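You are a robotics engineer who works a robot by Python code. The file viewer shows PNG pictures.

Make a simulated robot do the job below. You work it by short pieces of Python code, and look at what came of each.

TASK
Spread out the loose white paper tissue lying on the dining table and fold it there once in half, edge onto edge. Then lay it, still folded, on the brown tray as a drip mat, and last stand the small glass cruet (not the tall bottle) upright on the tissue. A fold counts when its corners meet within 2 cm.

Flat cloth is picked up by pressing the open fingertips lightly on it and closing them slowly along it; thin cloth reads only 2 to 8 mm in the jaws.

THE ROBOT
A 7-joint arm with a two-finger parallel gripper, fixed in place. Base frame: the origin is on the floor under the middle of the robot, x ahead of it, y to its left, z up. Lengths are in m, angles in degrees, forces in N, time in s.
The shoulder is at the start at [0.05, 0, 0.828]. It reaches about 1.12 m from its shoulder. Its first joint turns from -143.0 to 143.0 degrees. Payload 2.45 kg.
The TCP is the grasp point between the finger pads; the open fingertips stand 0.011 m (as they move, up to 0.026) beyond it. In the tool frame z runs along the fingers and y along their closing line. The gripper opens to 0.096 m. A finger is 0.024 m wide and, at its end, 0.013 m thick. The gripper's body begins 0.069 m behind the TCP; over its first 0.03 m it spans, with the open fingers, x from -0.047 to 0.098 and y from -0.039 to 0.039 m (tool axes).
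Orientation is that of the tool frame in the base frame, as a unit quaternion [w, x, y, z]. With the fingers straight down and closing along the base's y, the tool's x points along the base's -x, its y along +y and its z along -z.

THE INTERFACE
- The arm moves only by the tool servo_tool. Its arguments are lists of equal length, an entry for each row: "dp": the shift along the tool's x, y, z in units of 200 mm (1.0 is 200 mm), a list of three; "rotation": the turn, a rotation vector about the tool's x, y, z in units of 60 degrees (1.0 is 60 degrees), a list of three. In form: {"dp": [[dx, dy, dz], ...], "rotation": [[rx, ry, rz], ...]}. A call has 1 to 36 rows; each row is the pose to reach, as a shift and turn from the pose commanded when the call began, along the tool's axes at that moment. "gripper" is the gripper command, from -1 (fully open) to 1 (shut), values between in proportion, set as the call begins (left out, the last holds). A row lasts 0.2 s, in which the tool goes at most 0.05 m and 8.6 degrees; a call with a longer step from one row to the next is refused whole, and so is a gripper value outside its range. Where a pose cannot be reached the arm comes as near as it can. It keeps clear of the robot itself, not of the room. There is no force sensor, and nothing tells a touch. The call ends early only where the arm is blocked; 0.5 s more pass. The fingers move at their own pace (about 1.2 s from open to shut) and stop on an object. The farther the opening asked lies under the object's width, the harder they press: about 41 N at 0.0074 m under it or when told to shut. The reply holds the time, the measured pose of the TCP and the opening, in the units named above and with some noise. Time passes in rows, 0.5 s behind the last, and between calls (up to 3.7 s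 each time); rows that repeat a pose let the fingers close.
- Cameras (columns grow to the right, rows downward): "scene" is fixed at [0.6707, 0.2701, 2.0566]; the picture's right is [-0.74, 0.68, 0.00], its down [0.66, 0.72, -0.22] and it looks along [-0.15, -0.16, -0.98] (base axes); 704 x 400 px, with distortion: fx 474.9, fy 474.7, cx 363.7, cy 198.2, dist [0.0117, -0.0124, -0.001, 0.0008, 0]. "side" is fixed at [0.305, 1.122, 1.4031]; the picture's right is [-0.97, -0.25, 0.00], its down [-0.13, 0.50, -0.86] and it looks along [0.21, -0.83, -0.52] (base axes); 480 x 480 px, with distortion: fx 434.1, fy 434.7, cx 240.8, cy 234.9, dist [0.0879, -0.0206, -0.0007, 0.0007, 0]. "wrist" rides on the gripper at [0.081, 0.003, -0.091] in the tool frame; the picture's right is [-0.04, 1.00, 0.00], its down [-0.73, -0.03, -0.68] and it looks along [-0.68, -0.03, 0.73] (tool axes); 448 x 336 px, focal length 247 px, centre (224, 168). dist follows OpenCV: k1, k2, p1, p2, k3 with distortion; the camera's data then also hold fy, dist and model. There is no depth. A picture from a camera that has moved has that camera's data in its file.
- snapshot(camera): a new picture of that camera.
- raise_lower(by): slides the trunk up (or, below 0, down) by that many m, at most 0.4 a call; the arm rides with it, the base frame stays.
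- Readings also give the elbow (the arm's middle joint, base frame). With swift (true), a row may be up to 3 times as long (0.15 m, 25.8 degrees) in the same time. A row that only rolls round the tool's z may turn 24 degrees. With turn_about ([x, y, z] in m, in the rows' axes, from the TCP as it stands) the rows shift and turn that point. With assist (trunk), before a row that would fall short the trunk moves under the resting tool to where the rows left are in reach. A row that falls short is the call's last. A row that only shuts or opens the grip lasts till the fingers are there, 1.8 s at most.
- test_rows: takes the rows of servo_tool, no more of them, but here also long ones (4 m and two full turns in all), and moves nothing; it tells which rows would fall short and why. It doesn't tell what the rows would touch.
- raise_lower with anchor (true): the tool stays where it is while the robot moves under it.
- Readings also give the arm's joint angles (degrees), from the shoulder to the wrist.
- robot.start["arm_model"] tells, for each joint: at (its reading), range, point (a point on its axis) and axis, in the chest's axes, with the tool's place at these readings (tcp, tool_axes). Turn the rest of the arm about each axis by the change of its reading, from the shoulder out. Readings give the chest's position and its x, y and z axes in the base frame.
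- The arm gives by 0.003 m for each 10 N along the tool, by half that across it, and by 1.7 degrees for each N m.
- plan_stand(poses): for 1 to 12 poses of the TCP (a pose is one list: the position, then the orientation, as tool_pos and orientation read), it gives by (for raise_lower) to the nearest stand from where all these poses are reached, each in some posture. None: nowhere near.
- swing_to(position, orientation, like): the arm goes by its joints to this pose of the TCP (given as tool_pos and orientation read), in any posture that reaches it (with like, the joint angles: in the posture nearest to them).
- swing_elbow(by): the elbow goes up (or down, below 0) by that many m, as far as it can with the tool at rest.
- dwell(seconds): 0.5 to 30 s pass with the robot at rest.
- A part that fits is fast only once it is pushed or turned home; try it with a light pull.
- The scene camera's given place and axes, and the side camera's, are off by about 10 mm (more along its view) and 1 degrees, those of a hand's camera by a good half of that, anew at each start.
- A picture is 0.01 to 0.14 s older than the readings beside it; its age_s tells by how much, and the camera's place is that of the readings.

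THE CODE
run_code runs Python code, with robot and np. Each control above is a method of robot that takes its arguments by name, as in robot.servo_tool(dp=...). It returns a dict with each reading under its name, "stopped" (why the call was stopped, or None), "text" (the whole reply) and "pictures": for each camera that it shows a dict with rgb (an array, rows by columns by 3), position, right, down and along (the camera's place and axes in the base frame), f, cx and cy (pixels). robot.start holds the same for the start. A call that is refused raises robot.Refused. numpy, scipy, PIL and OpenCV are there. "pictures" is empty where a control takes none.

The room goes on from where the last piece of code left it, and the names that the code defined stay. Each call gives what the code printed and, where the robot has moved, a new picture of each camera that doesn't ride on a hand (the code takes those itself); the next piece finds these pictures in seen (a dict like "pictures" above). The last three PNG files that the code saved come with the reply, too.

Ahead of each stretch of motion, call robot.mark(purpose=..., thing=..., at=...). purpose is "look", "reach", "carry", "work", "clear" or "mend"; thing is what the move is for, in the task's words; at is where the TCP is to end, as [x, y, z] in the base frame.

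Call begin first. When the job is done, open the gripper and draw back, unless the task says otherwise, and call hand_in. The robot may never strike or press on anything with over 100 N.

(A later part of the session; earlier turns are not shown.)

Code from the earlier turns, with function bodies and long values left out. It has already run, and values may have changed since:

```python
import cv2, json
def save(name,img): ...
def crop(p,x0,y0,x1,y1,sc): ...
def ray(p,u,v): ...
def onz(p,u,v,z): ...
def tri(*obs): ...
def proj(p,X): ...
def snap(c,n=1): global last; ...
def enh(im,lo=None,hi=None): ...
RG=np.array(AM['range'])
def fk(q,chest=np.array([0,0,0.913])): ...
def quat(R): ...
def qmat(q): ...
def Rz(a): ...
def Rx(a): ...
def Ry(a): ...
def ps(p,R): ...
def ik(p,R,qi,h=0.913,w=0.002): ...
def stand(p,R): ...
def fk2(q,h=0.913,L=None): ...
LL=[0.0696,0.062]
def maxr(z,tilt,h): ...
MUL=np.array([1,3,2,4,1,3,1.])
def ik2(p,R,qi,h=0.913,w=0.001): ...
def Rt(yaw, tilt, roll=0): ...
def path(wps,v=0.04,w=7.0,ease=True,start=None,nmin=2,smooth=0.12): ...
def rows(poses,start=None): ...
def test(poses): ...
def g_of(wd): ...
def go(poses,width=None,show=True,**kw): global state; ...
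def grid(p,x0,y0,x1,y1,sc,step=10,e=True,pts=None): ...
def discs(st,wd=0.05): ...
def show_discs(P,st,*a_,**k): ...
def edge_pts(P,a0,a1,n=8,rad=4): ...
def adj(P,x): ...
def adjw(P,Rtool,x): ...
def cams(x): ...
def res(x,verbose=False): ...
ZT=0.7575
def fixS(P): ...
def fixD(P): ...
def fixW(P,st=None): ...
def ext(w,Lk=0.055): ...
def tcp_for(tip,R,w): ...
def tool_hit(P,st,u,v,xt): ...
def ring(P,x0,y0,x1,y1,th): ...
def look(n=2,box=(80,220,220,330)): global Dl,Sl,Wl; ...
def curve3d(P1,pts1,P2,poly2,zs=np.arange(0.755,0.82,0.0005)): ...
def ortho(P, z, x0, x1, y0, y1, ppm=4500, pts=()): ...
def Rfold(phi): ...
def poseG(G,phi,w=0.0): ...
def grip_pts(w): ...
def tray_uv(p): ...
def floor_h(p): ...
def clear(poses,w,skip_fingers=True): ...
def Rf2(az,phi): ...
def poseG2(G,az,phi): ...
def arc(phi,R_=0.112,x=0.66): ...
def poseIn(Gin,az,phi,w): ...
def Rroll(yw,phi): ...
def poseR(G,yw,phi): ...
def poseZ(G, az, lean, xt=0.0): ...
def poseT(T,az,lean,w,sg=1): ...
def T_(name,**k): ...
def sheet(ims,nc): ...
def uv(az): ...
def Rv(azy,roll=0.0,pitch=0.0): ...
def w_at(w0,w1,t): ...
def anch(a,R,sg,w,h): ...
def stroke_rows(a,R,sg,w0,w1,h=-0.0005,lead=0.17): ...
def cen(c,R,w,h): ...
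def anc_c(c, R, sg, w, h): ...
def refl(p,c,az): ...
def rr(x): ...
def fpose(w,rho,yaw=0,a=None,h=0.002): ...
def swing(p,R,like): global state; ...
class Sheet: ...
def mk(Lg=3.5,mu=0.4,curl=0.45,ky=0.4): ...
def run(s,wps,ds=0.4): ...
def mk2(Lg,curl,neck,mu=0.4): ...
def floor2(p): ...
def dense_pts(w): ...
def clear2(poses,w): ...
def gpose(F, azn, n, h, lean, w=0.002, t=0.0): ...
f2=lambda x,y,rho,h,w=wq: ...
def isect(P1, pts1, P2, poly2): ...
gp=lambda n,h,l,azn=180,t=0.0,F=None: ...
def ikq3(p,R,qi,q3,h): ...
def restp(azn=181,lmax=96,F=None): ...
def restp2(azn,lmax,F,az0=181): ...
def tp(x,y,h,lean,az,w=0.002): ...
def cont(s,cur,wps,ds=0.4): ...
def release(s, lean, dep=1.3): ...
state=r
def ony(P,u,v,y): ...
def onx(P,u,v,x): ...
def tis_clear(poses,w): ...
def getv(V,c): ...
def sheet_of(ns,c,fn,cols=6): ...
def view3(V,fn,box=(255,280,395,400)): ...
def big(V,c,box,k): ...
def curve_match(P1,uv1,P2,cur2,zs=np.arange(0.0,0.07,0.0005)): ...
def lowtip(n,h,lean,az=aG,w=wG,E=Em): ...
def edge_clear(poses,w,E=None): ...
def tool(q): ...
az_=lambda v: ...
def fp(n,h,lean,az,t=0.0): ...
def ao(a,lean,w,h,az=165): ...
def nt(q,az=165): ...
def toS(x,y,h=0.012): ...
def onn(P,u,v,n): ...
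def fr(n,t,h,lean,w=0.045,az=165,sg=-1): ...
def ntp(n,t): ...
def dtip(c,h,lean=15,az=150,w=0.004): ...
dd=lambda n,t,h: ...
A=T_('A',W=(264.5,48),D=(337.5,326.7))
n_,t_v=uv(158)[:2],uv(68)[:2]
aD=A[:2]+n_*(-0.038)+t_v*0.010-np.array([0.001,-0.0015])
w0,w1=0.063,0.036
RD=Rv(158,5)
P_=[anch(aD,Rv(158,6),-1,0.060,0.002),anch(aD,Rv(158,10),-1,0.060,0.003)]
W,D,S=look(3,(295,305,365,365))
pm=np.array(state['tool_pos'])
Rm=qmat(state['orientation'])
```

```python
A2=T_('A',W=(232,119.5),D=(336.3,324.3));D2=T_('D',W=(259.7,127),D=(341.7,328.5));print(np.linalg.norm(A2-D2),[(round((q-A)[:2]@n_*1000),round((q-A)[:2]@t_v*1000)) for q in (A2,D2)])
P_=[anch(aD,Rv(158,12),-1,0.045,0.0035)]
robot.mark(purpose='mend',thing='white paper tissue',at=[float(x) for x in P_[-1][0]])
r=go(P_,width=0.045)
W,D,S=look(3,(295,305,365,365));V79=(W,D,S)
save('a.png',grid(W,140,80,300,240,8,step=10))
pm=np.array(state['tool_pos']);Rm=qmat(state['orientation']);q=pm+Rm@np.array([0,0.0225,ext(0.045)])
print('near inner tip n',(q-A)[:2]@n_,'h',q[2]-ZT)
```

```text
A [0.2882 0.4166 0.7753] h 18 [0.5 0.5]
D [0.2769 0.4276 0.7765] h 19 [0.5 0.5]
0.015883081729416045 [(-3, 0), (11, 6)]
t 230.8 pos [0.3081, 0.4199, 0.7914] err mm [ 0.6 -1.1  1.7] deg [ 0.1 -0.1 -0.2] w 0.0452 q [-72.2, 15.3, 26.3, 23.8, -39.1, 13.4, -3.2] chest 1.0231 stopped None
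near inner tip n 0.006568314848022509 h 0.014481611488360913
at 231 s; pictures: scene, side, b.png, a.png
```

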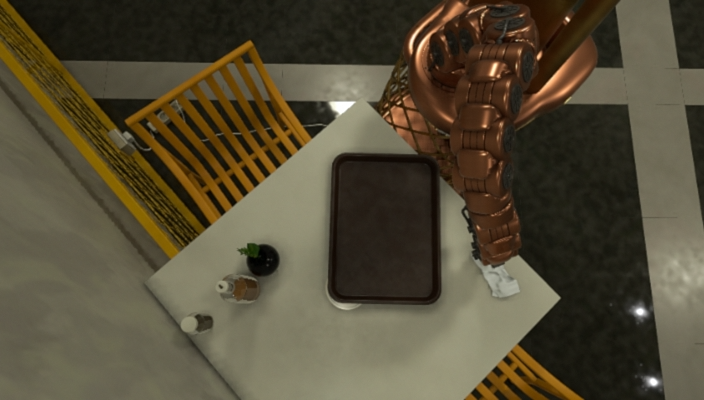

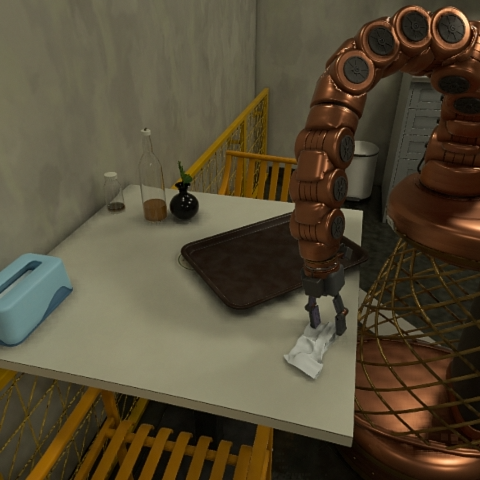

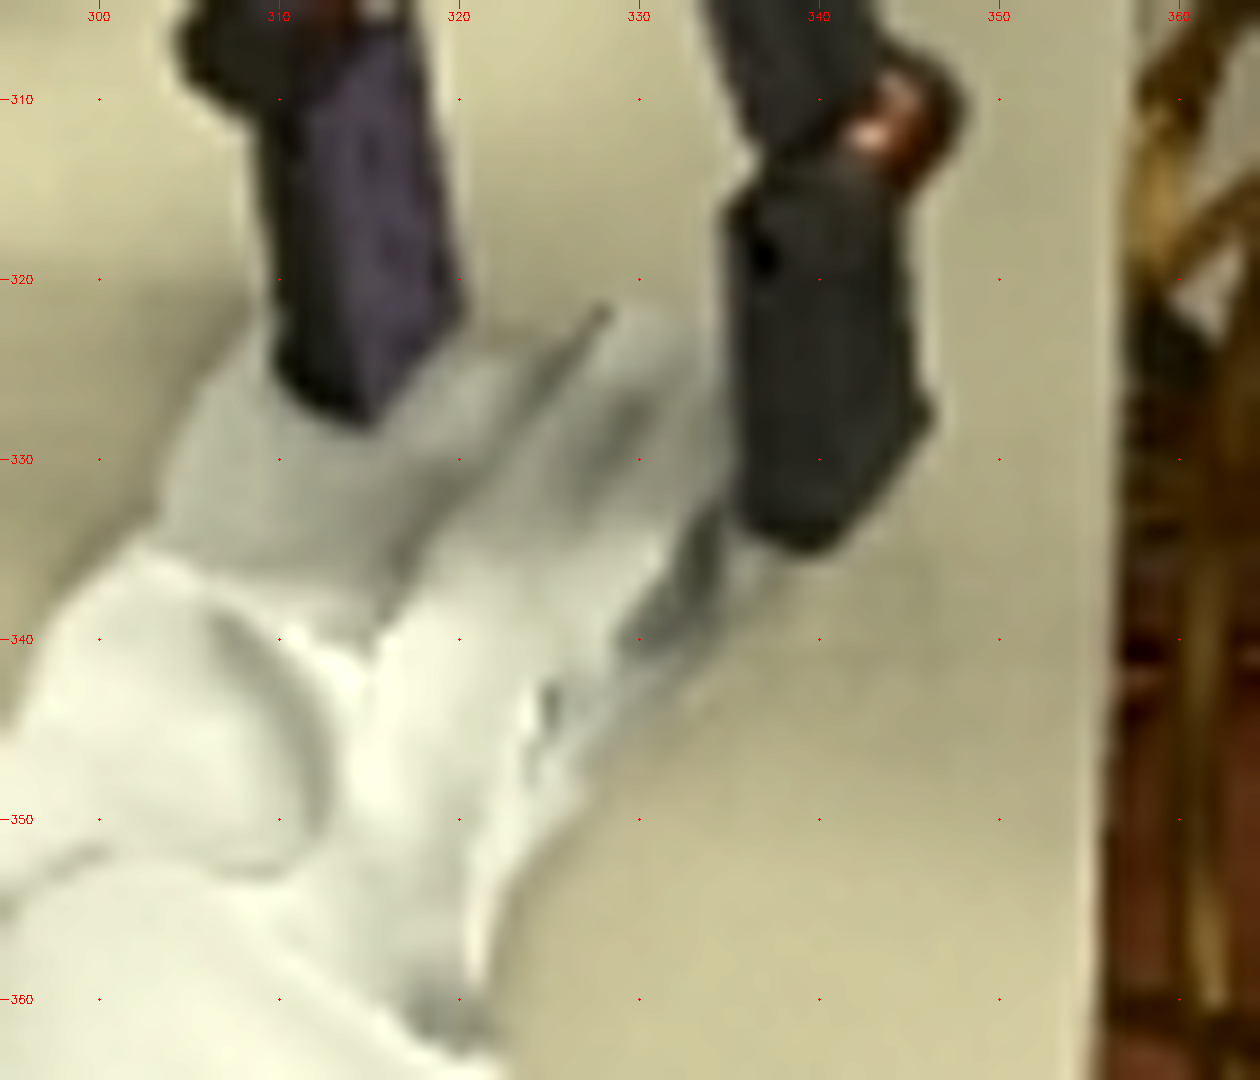

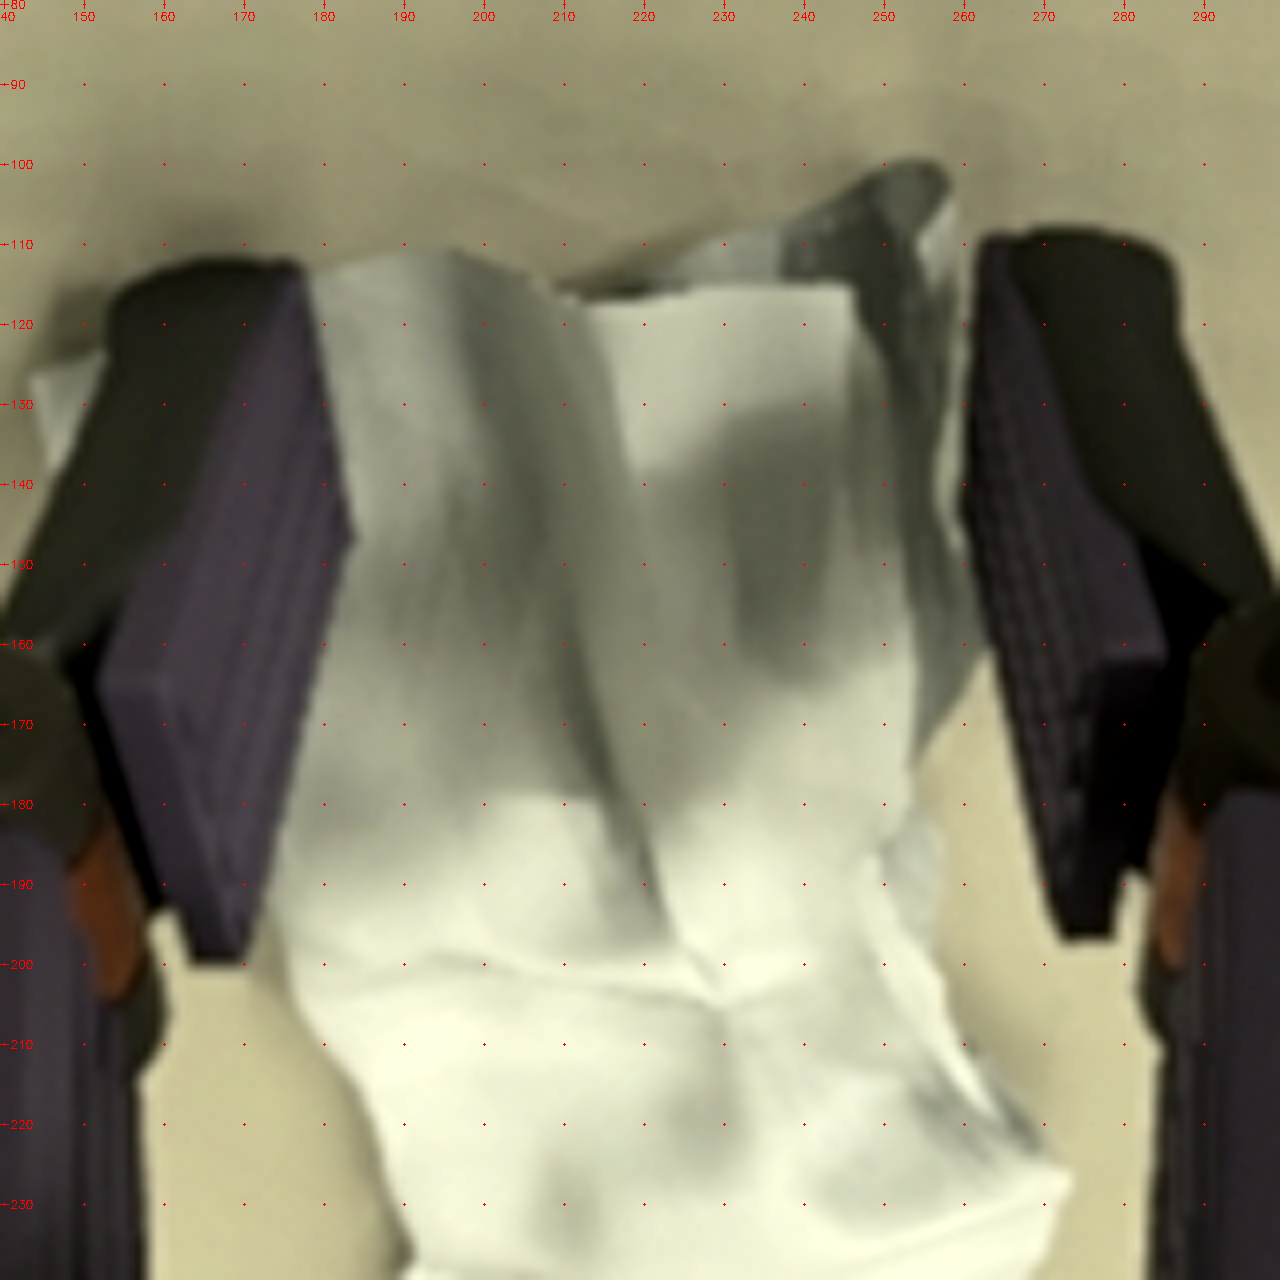

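```python
P_=[anch(aD,Rv(158,11.5),-1,0.0395,0.0035),anch(aD,Rv(158,8),-1,0.0395,0.003),anch(aD,Rv(158,4.5),-1,0.0395,0.0025),anch(aD,Rv(158,1),-1,0.0395,0.002),anch(aD,Rv(158,0),-1,0.0395,0.002)]
robot.mark(purpose='mend',thing='white paper tissue',at=[float(x) for x in P_[-1][0]])
r=go(P_,width=0.0395)
W,D,S=look(3,(295,305,365,365));V80=(W,D,S)
save('a.png',grid(W,140,80,300,240,8,step=10))
```

```text
t 232.2 pos [0.3061, 0.4206, 0.7878] err mm [ 1.2 -1.4  3.1] deg [-0.  -0.2 -0. ] w 0.0371 q [-69.7, 15.6, 15.7, 26.0, -42.6, 10.7, 15.6] chest 1.0239 stopped None
at 232 s; pictures: scene, side, b.png, a.png
```

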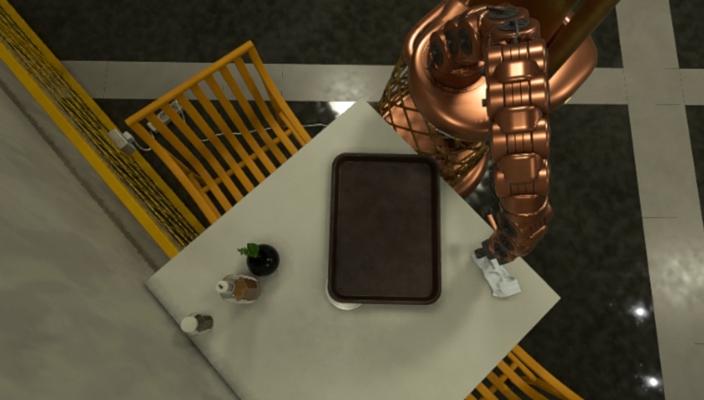

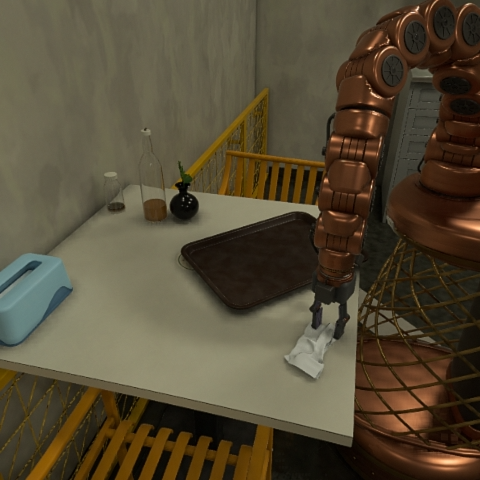

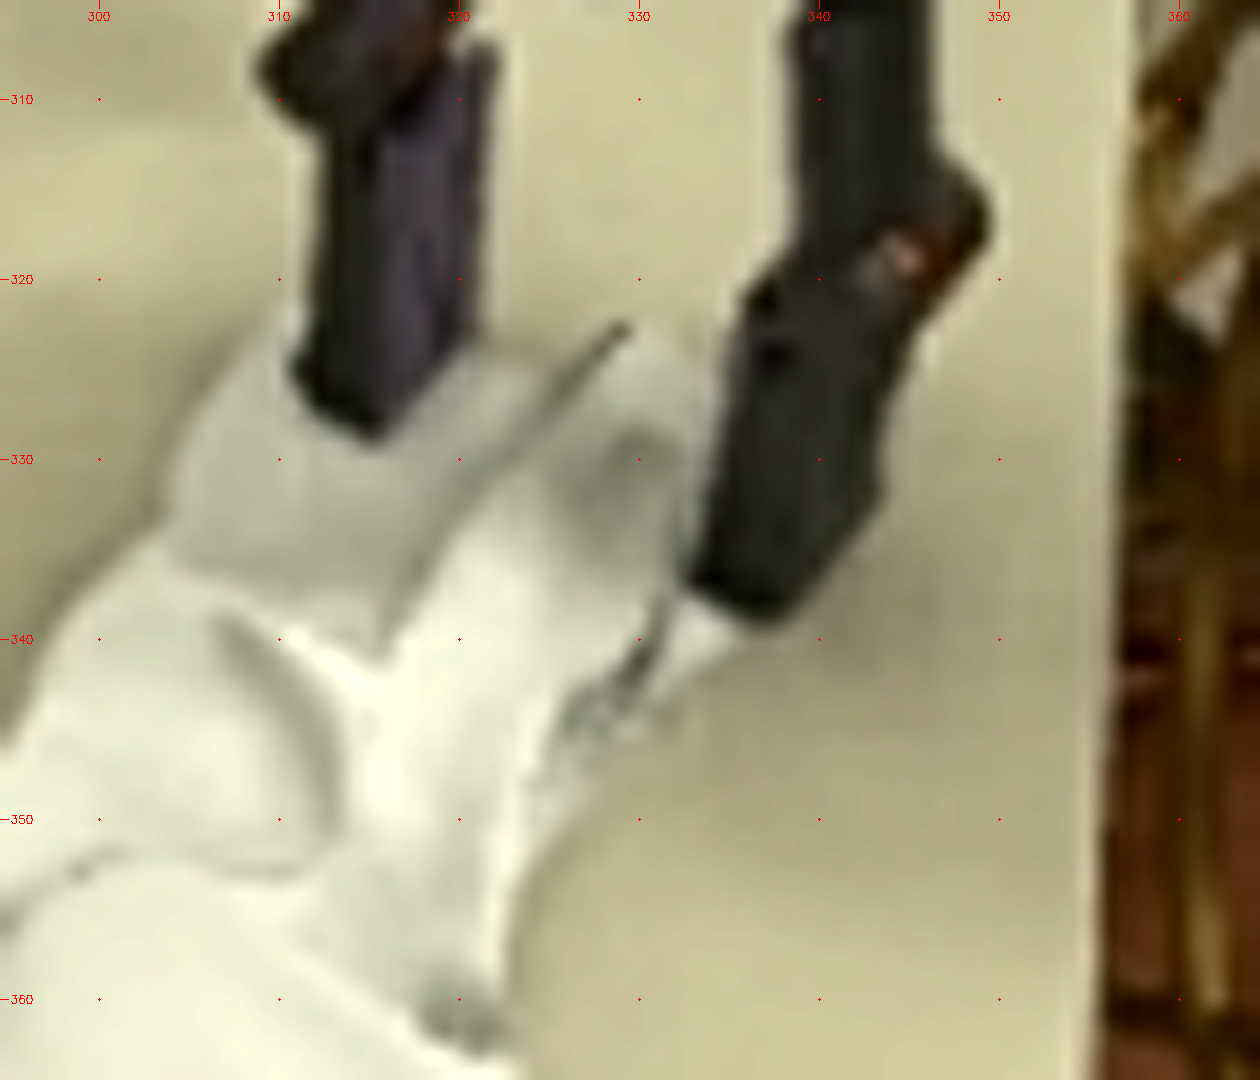

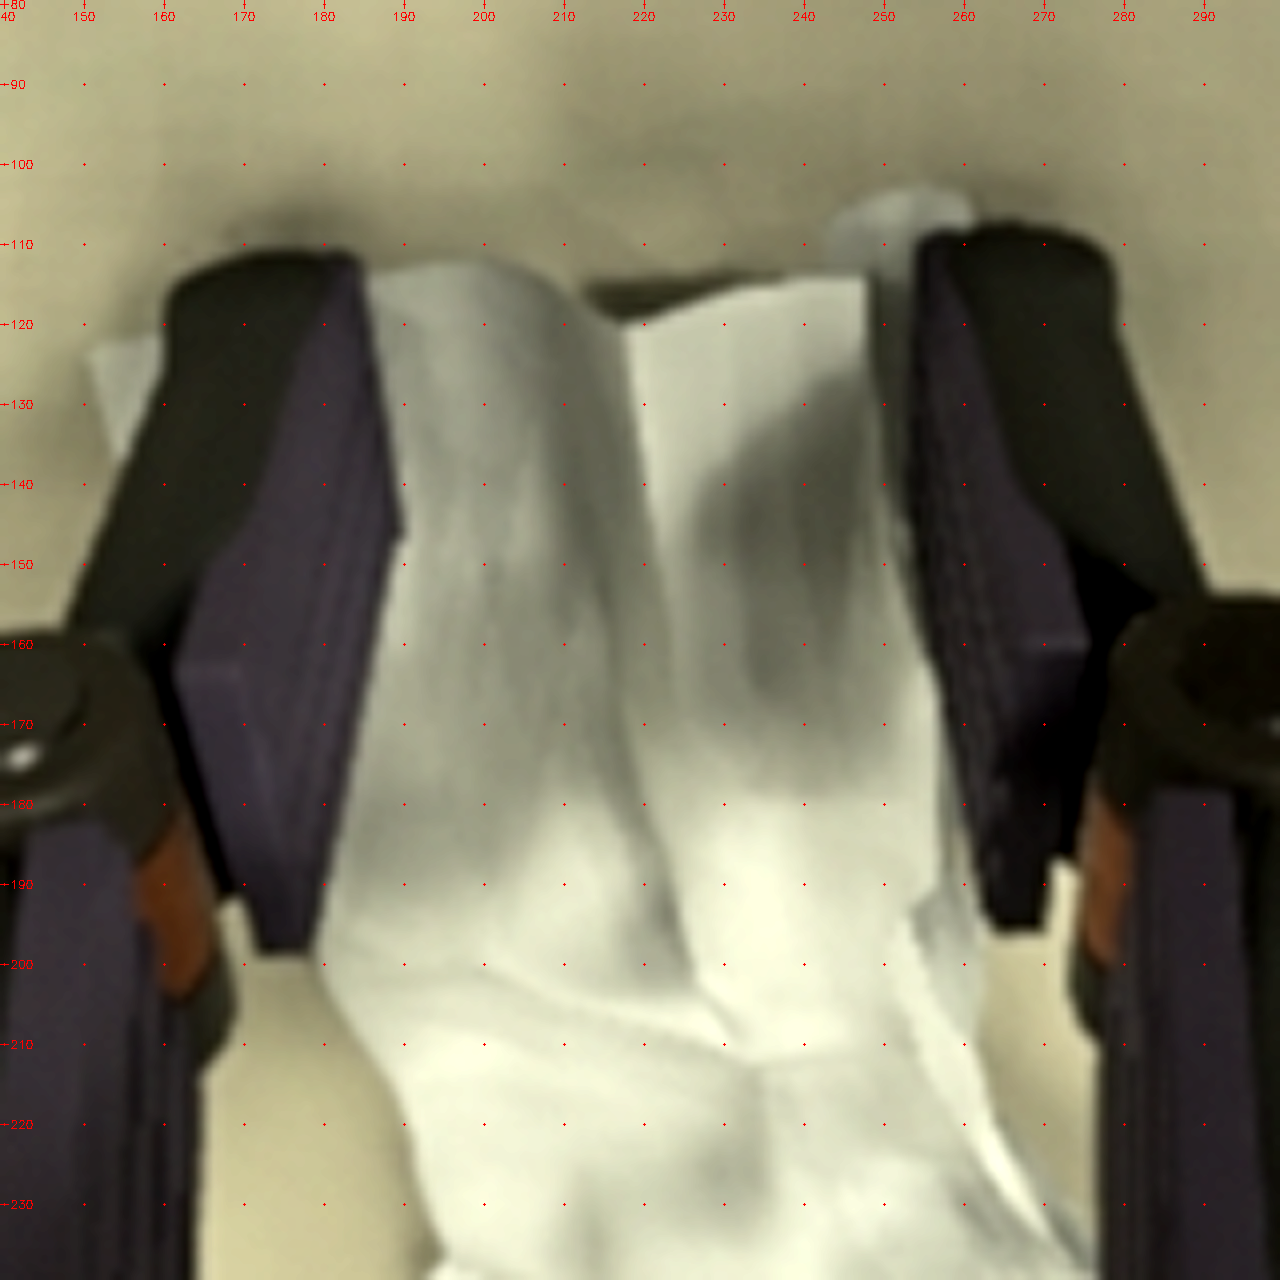

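```python
P_=path([anch(aD+n_*0.002,Rv(158,0),-1,0.038,0.022),cen((0.324,0.447),Rv(159),0.038,0.045)],v=0.015,w=6);print(len(P_),test(P_),clear2(P_,0.038))
robot.mark(purpose='clear',thing='white paper tissue',at=[float(x) for x in P_[-1][0]])
r=go(P_)
robot.dwell(seconds=1.0)
W,D,S=look(4,(270,305,350,385));V81=(W,D,S)
save('c.png',ortho(W,ZT+0.008,0.25,0.41,0.37,0.57,ppm=6000))
```

```text
6 every row is in reach [10, 20, 31, 40, 45, 47]
t 234.1 pos [0.3255, 0.4446, 0.8287] err mm [ 1.5 -2.4  0.9] deg [ 0.1 -0.1 -0.2] w 0.0393 q [-73.9, 14.7, 18.9, 23.4, -40.3, 14.3, 8.5] chest 1.0238 stopped None
at 235 s; pictures: scene, side, a.png, b.png, c.png
```

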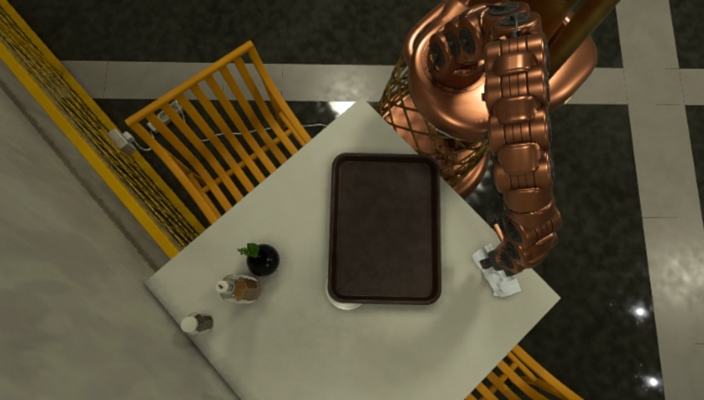

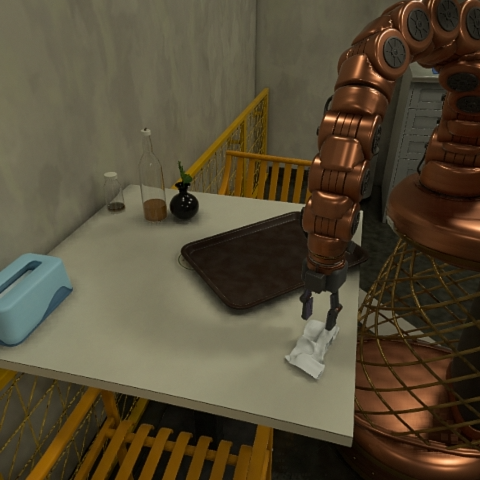

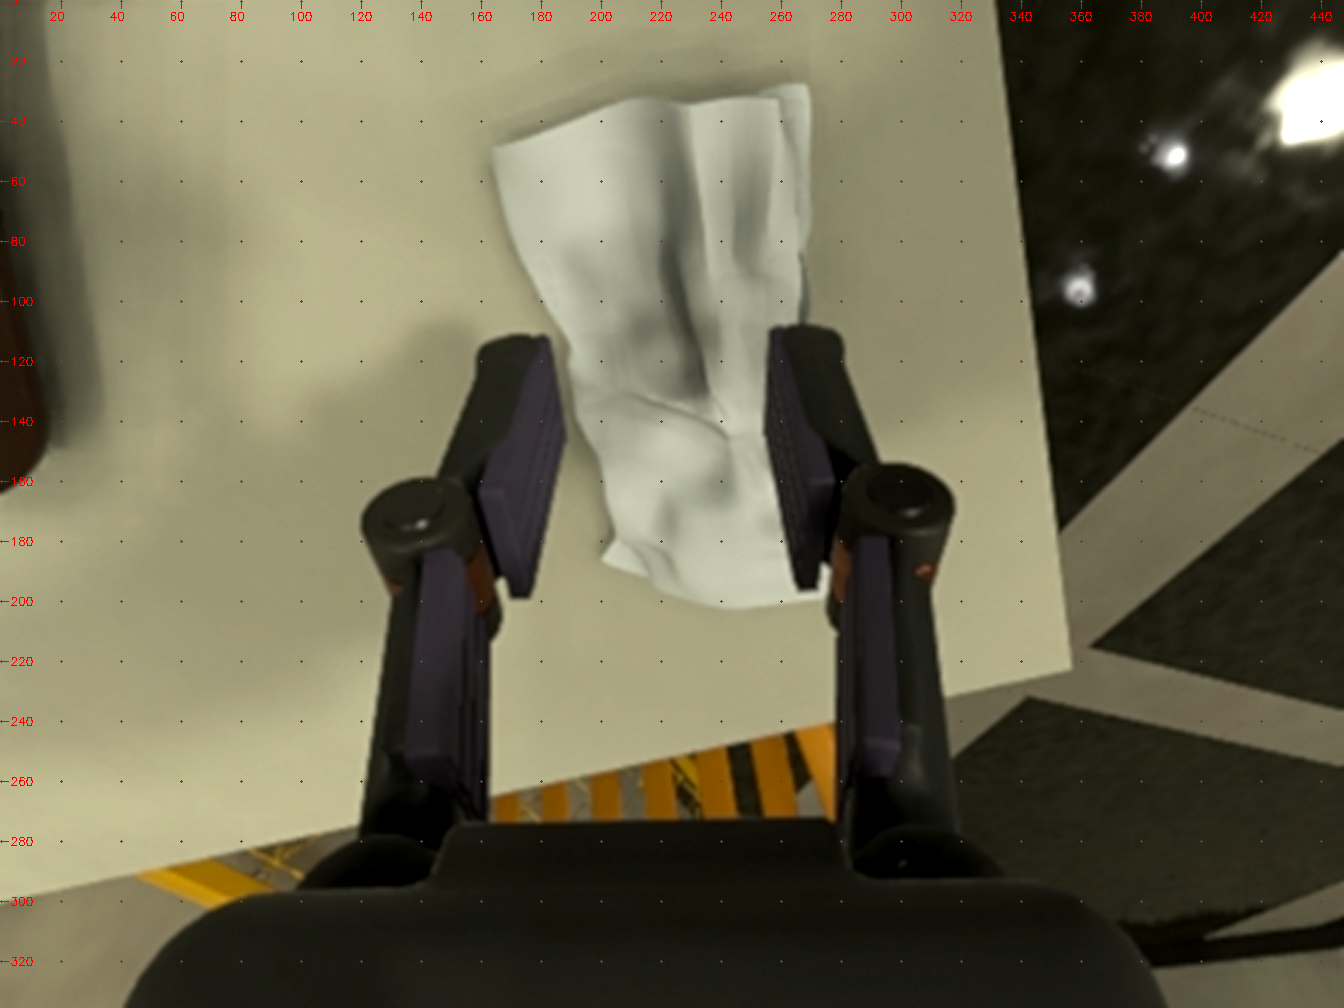

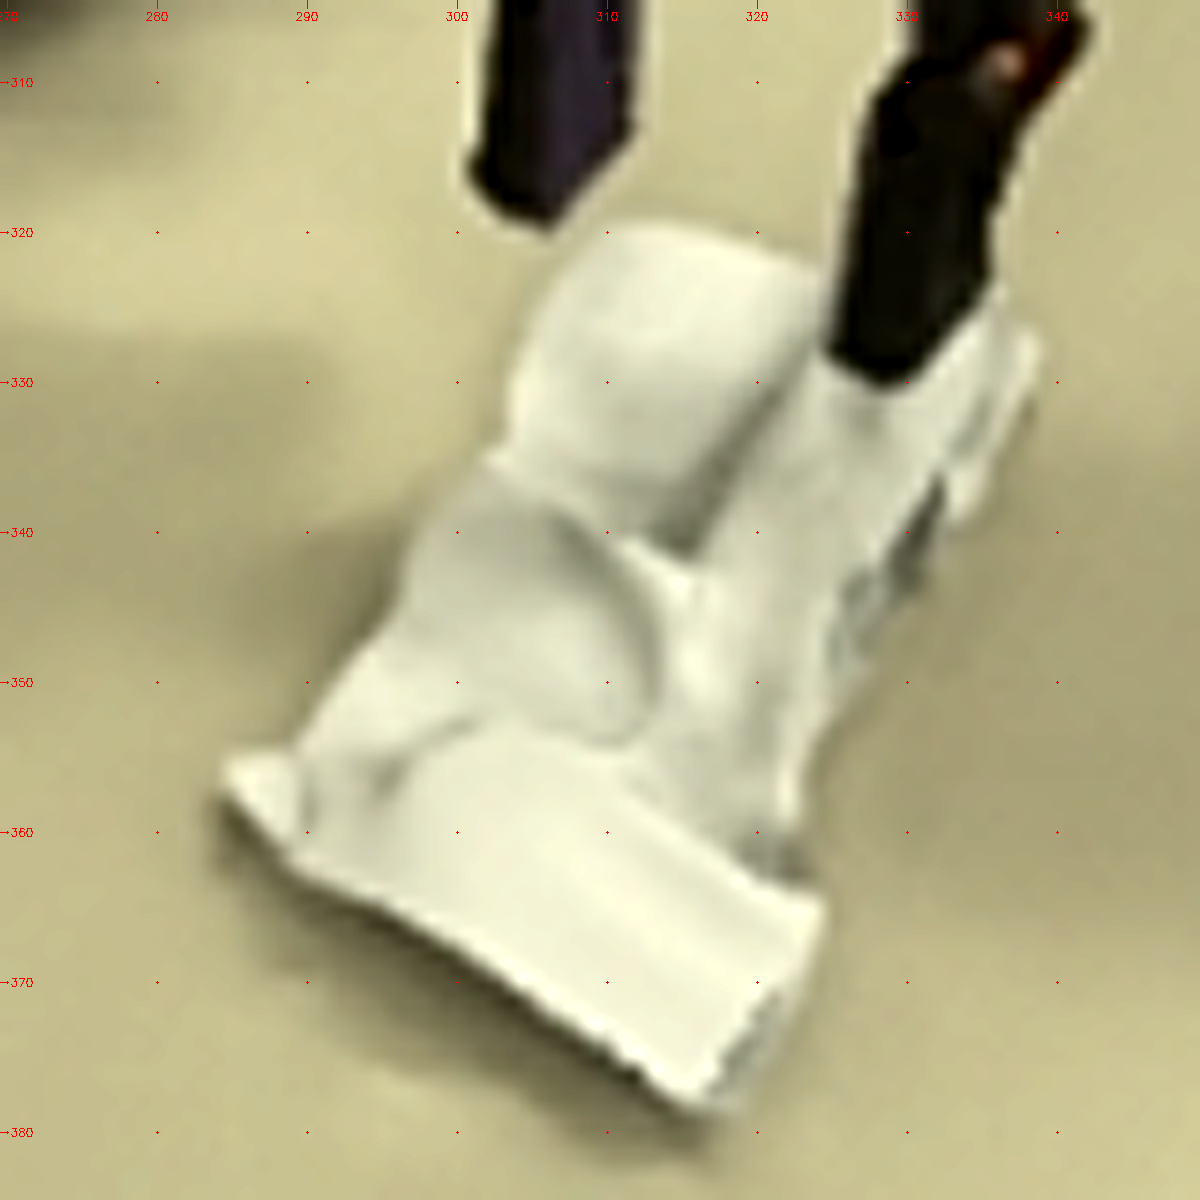

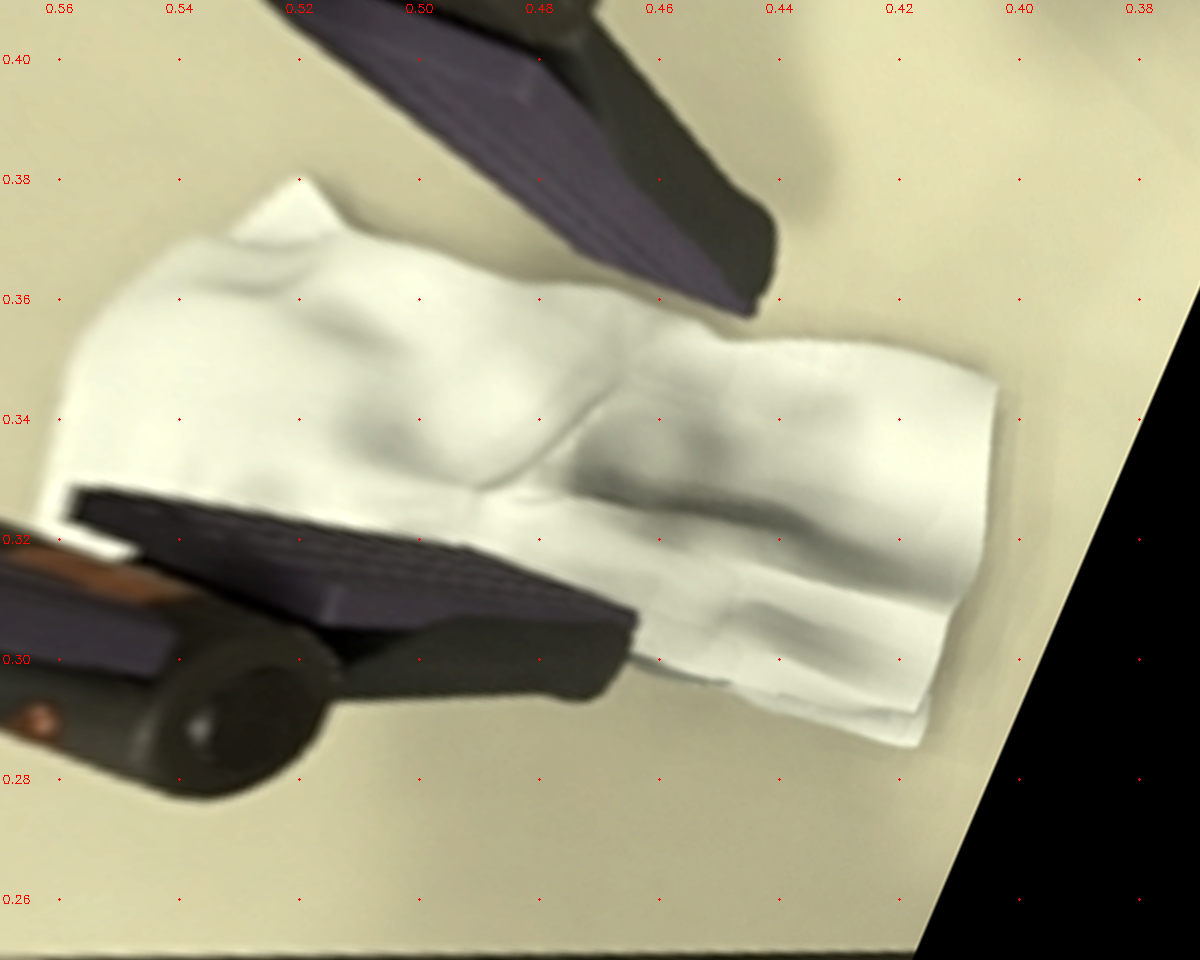

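```python
A=T_('A',W=(259,32.5),D=(336.5,324));Dk=T_('Dknee',W=(268.5,28),D=(339,327));print(np.linalg.norm(A-Dk))
S6=fixS(snap('scene',8));D6=fixD(snap('side',8))
save('a.png',grid(S6,165,225,295,345,10,step=10));save('b.png',grid(D6,90,115,215,235,10,step=10))
print(robot.start['arm_model']); print(LL,RG,MUL)
```

```text
A [0.2894 0.415  0.7746] h 17 [2. 2.]
Dknee [0.2837 0.4164 0.7691] h 12 [2.1 2.1]
0.008090788036342346
{'at': [20.99, 6.34, 4.89, 10.57, -10.47, 39.34, -29.15], 'range': [[-141.0, 141.0], [-24.0, 37.0], [-36.0, 36.0], [-17.0, 37.0], [-164.0, 164.0], [-39.0, 39.0], [-172.0, 172.0]], 'point': [[0.05, 0.0, -0.0849], [0.0715, -0.0083, 0.1373], [0.1117, -0.0301, 0.2689], [0.2404, -0.1272, 0.4891], [0.2941, -0.1572, 0.5218], [0.44, -0.2386, 0.4833], [0.44, -0.2386, 0.4233]], 'axis': [[0.0, 0.0, -1.0], [1.0746, 2.8009, 0.0], [1.7652, -0.6772, -0.6523], [1.6189, 3.6009, 0.6425], [0.7709, -0.4304, 0.4696], [1.4621, 2.6196, 0.0007], [0.0, 0.0002, -1.0]], 'slides': [False, False, False, False, False, False, False], 'tcp': [0.44, -0.2386, 0.2717], 'tool_axes': [[-1.0, 0.0004, 0.0], [0.0004, 1.0, 0.0002], [0.0, 0.0002, -1.0]]}
[0.0696, 0.062] [[-141.  141.]
 [ -24.   37.]
 [ -36.   36.]
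 [ -17.   37.]
 [-164.  164.]
 [ -39.   39.]
 [-172.  172.]] [1. 3. 2. 4. 1. 3. 1.]
at 235 s; pictures: a.png, b.png
```

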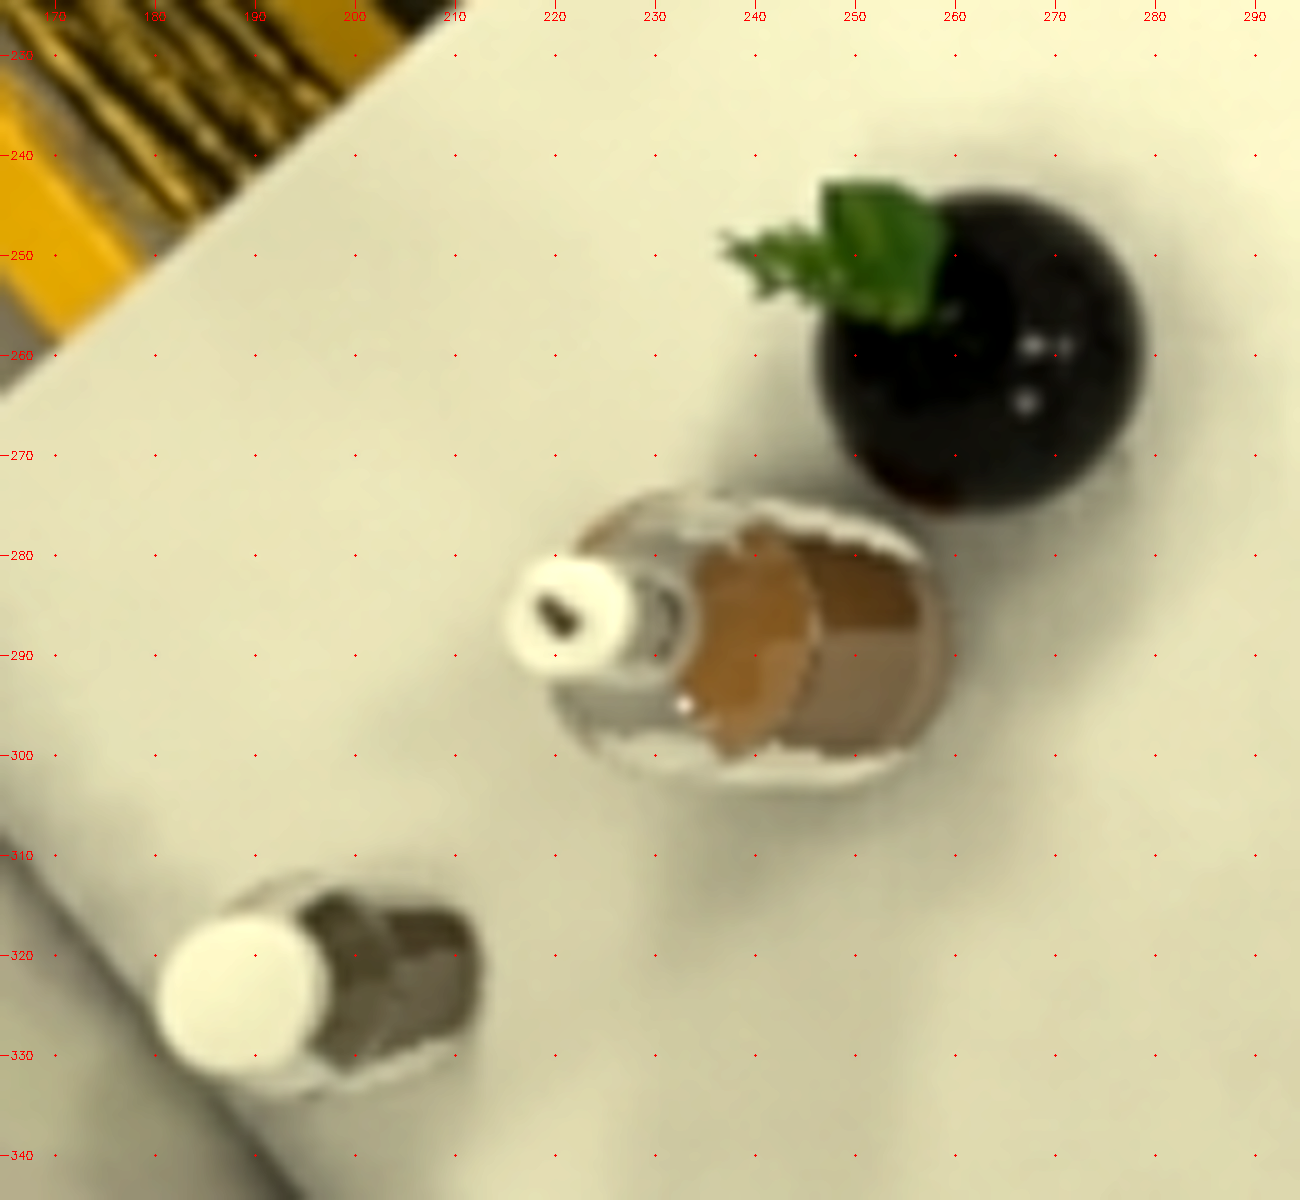

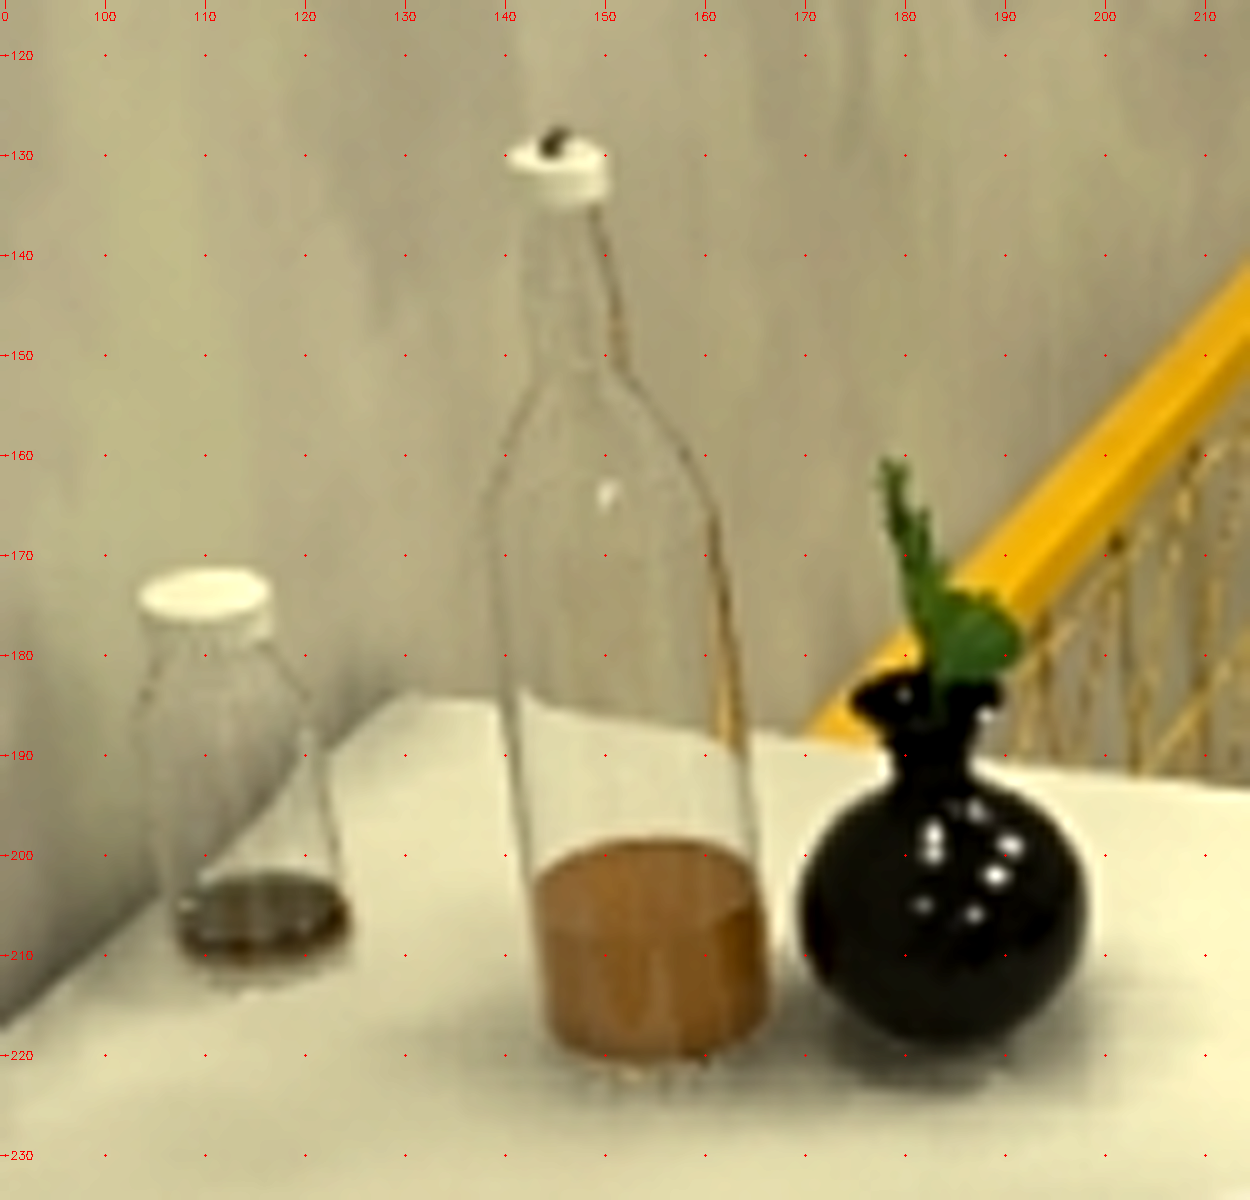

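```python
import inspect
print(LL,RG,MUL)
S=fixS(snap('scene',4));D=fixD(snap('side',4));W=fixW(snap('wrist',3))
save('a.png',cv2.resize(S['rgb'],None,fx=2,fy=2,interpolation=cv2.INTER_CUBIC))
save('b.png',cv2.resize(D['rgb'],None,fx=2.4,fy=2.4,interpolation=cv2.INTER_CUBIC))
save('c.png',cv2.resize(W['rgb'],None,fx=2.4,fy=2.4,interpolation=cv2.INTER_CUBIC))
```

```text
[0.0696, 0.062] [[-141.  141.]
 [ -24.   37.]
 [ -36.   36.]
 [ -17.   37.]
 [-164.  164.]
 [ -39.   39.]
 [-172.  172.]] [1. 3. 2. 4. 1. 3. 1.]
at 235 s; pictures: a.png, b.png, c.png
```

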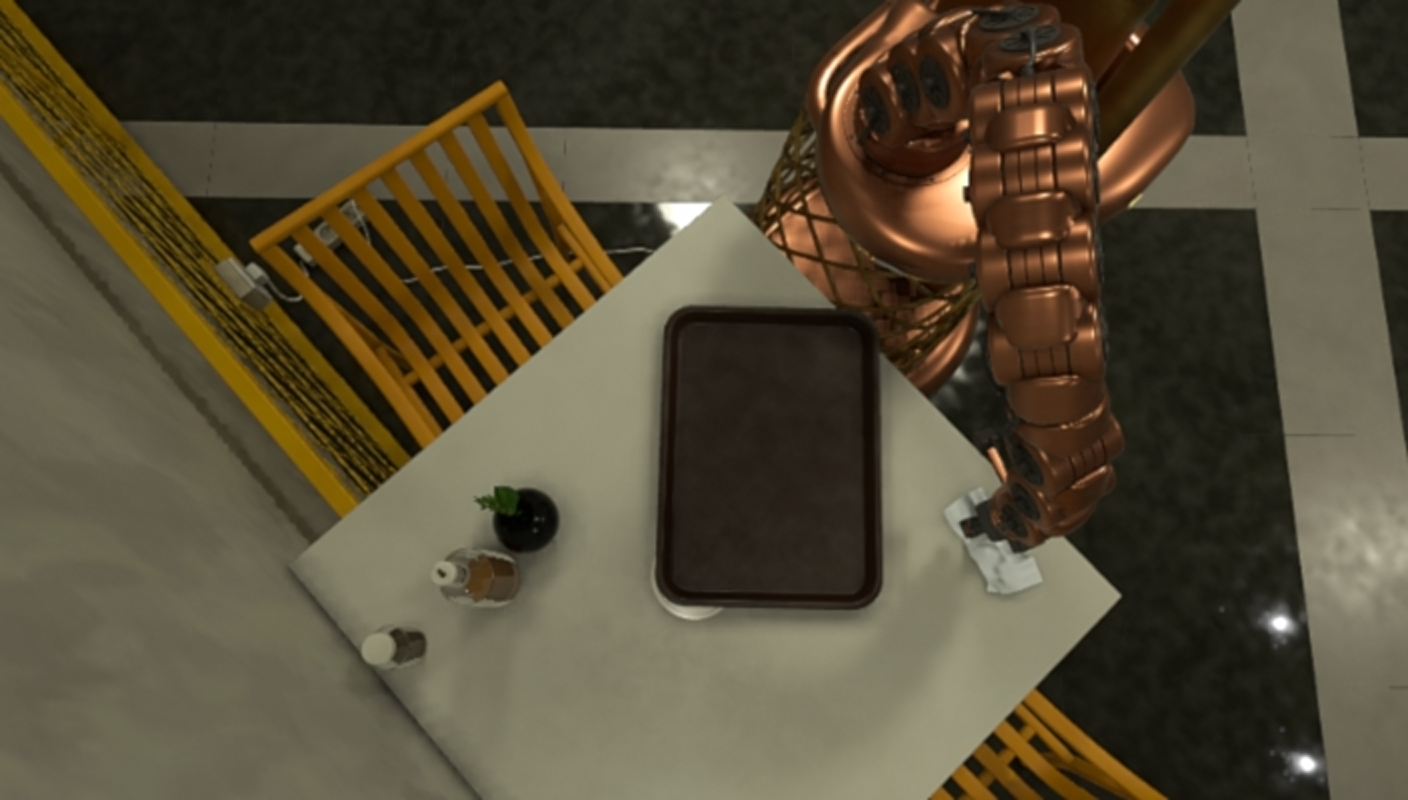

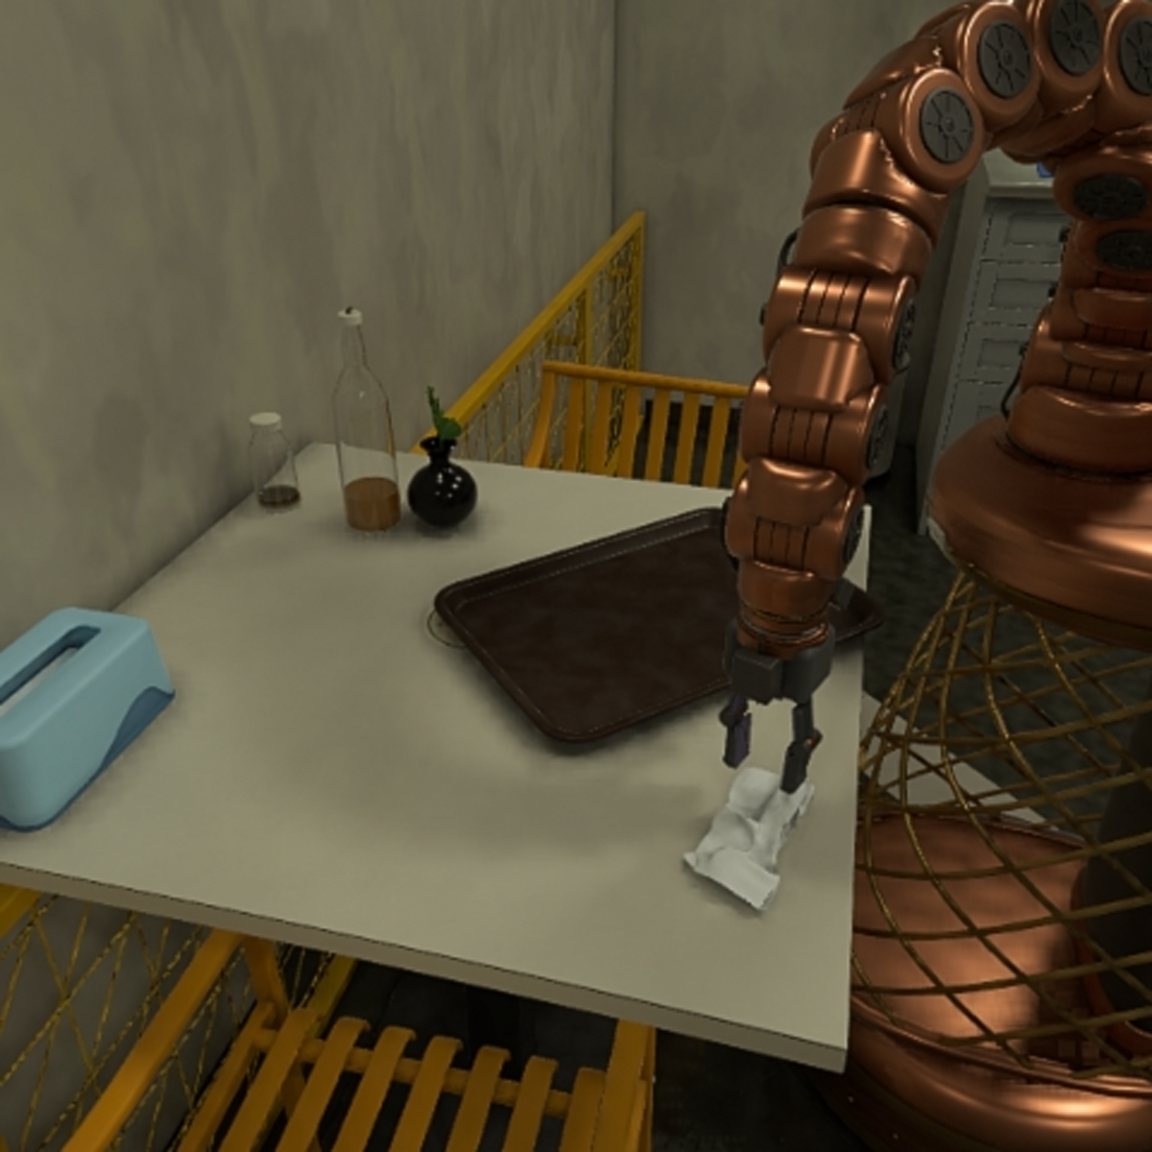

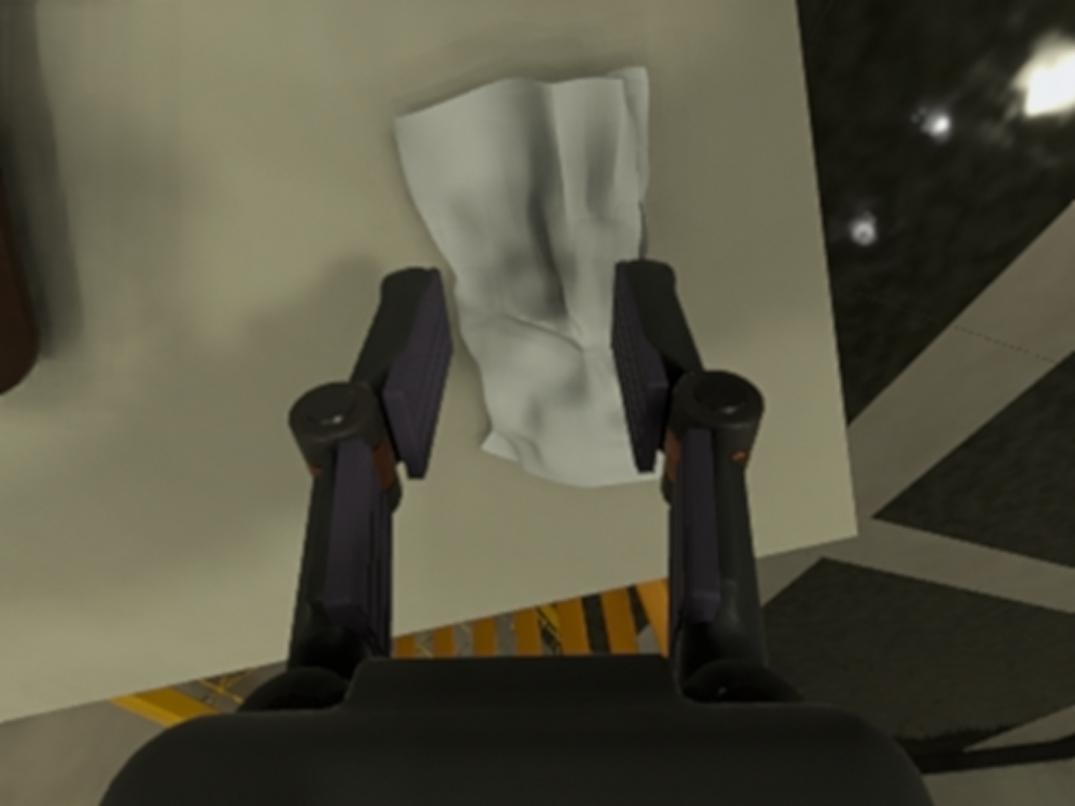

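```python
S=fixS(snap('scene',8));D=fixD(snap('side',8))
save('a.png',grid(S,170,230,290,345,10))
save('b.png',grid(D,95,120,210,230,10))
```

```text
at 235 s; pictures: a.png, b.png
```

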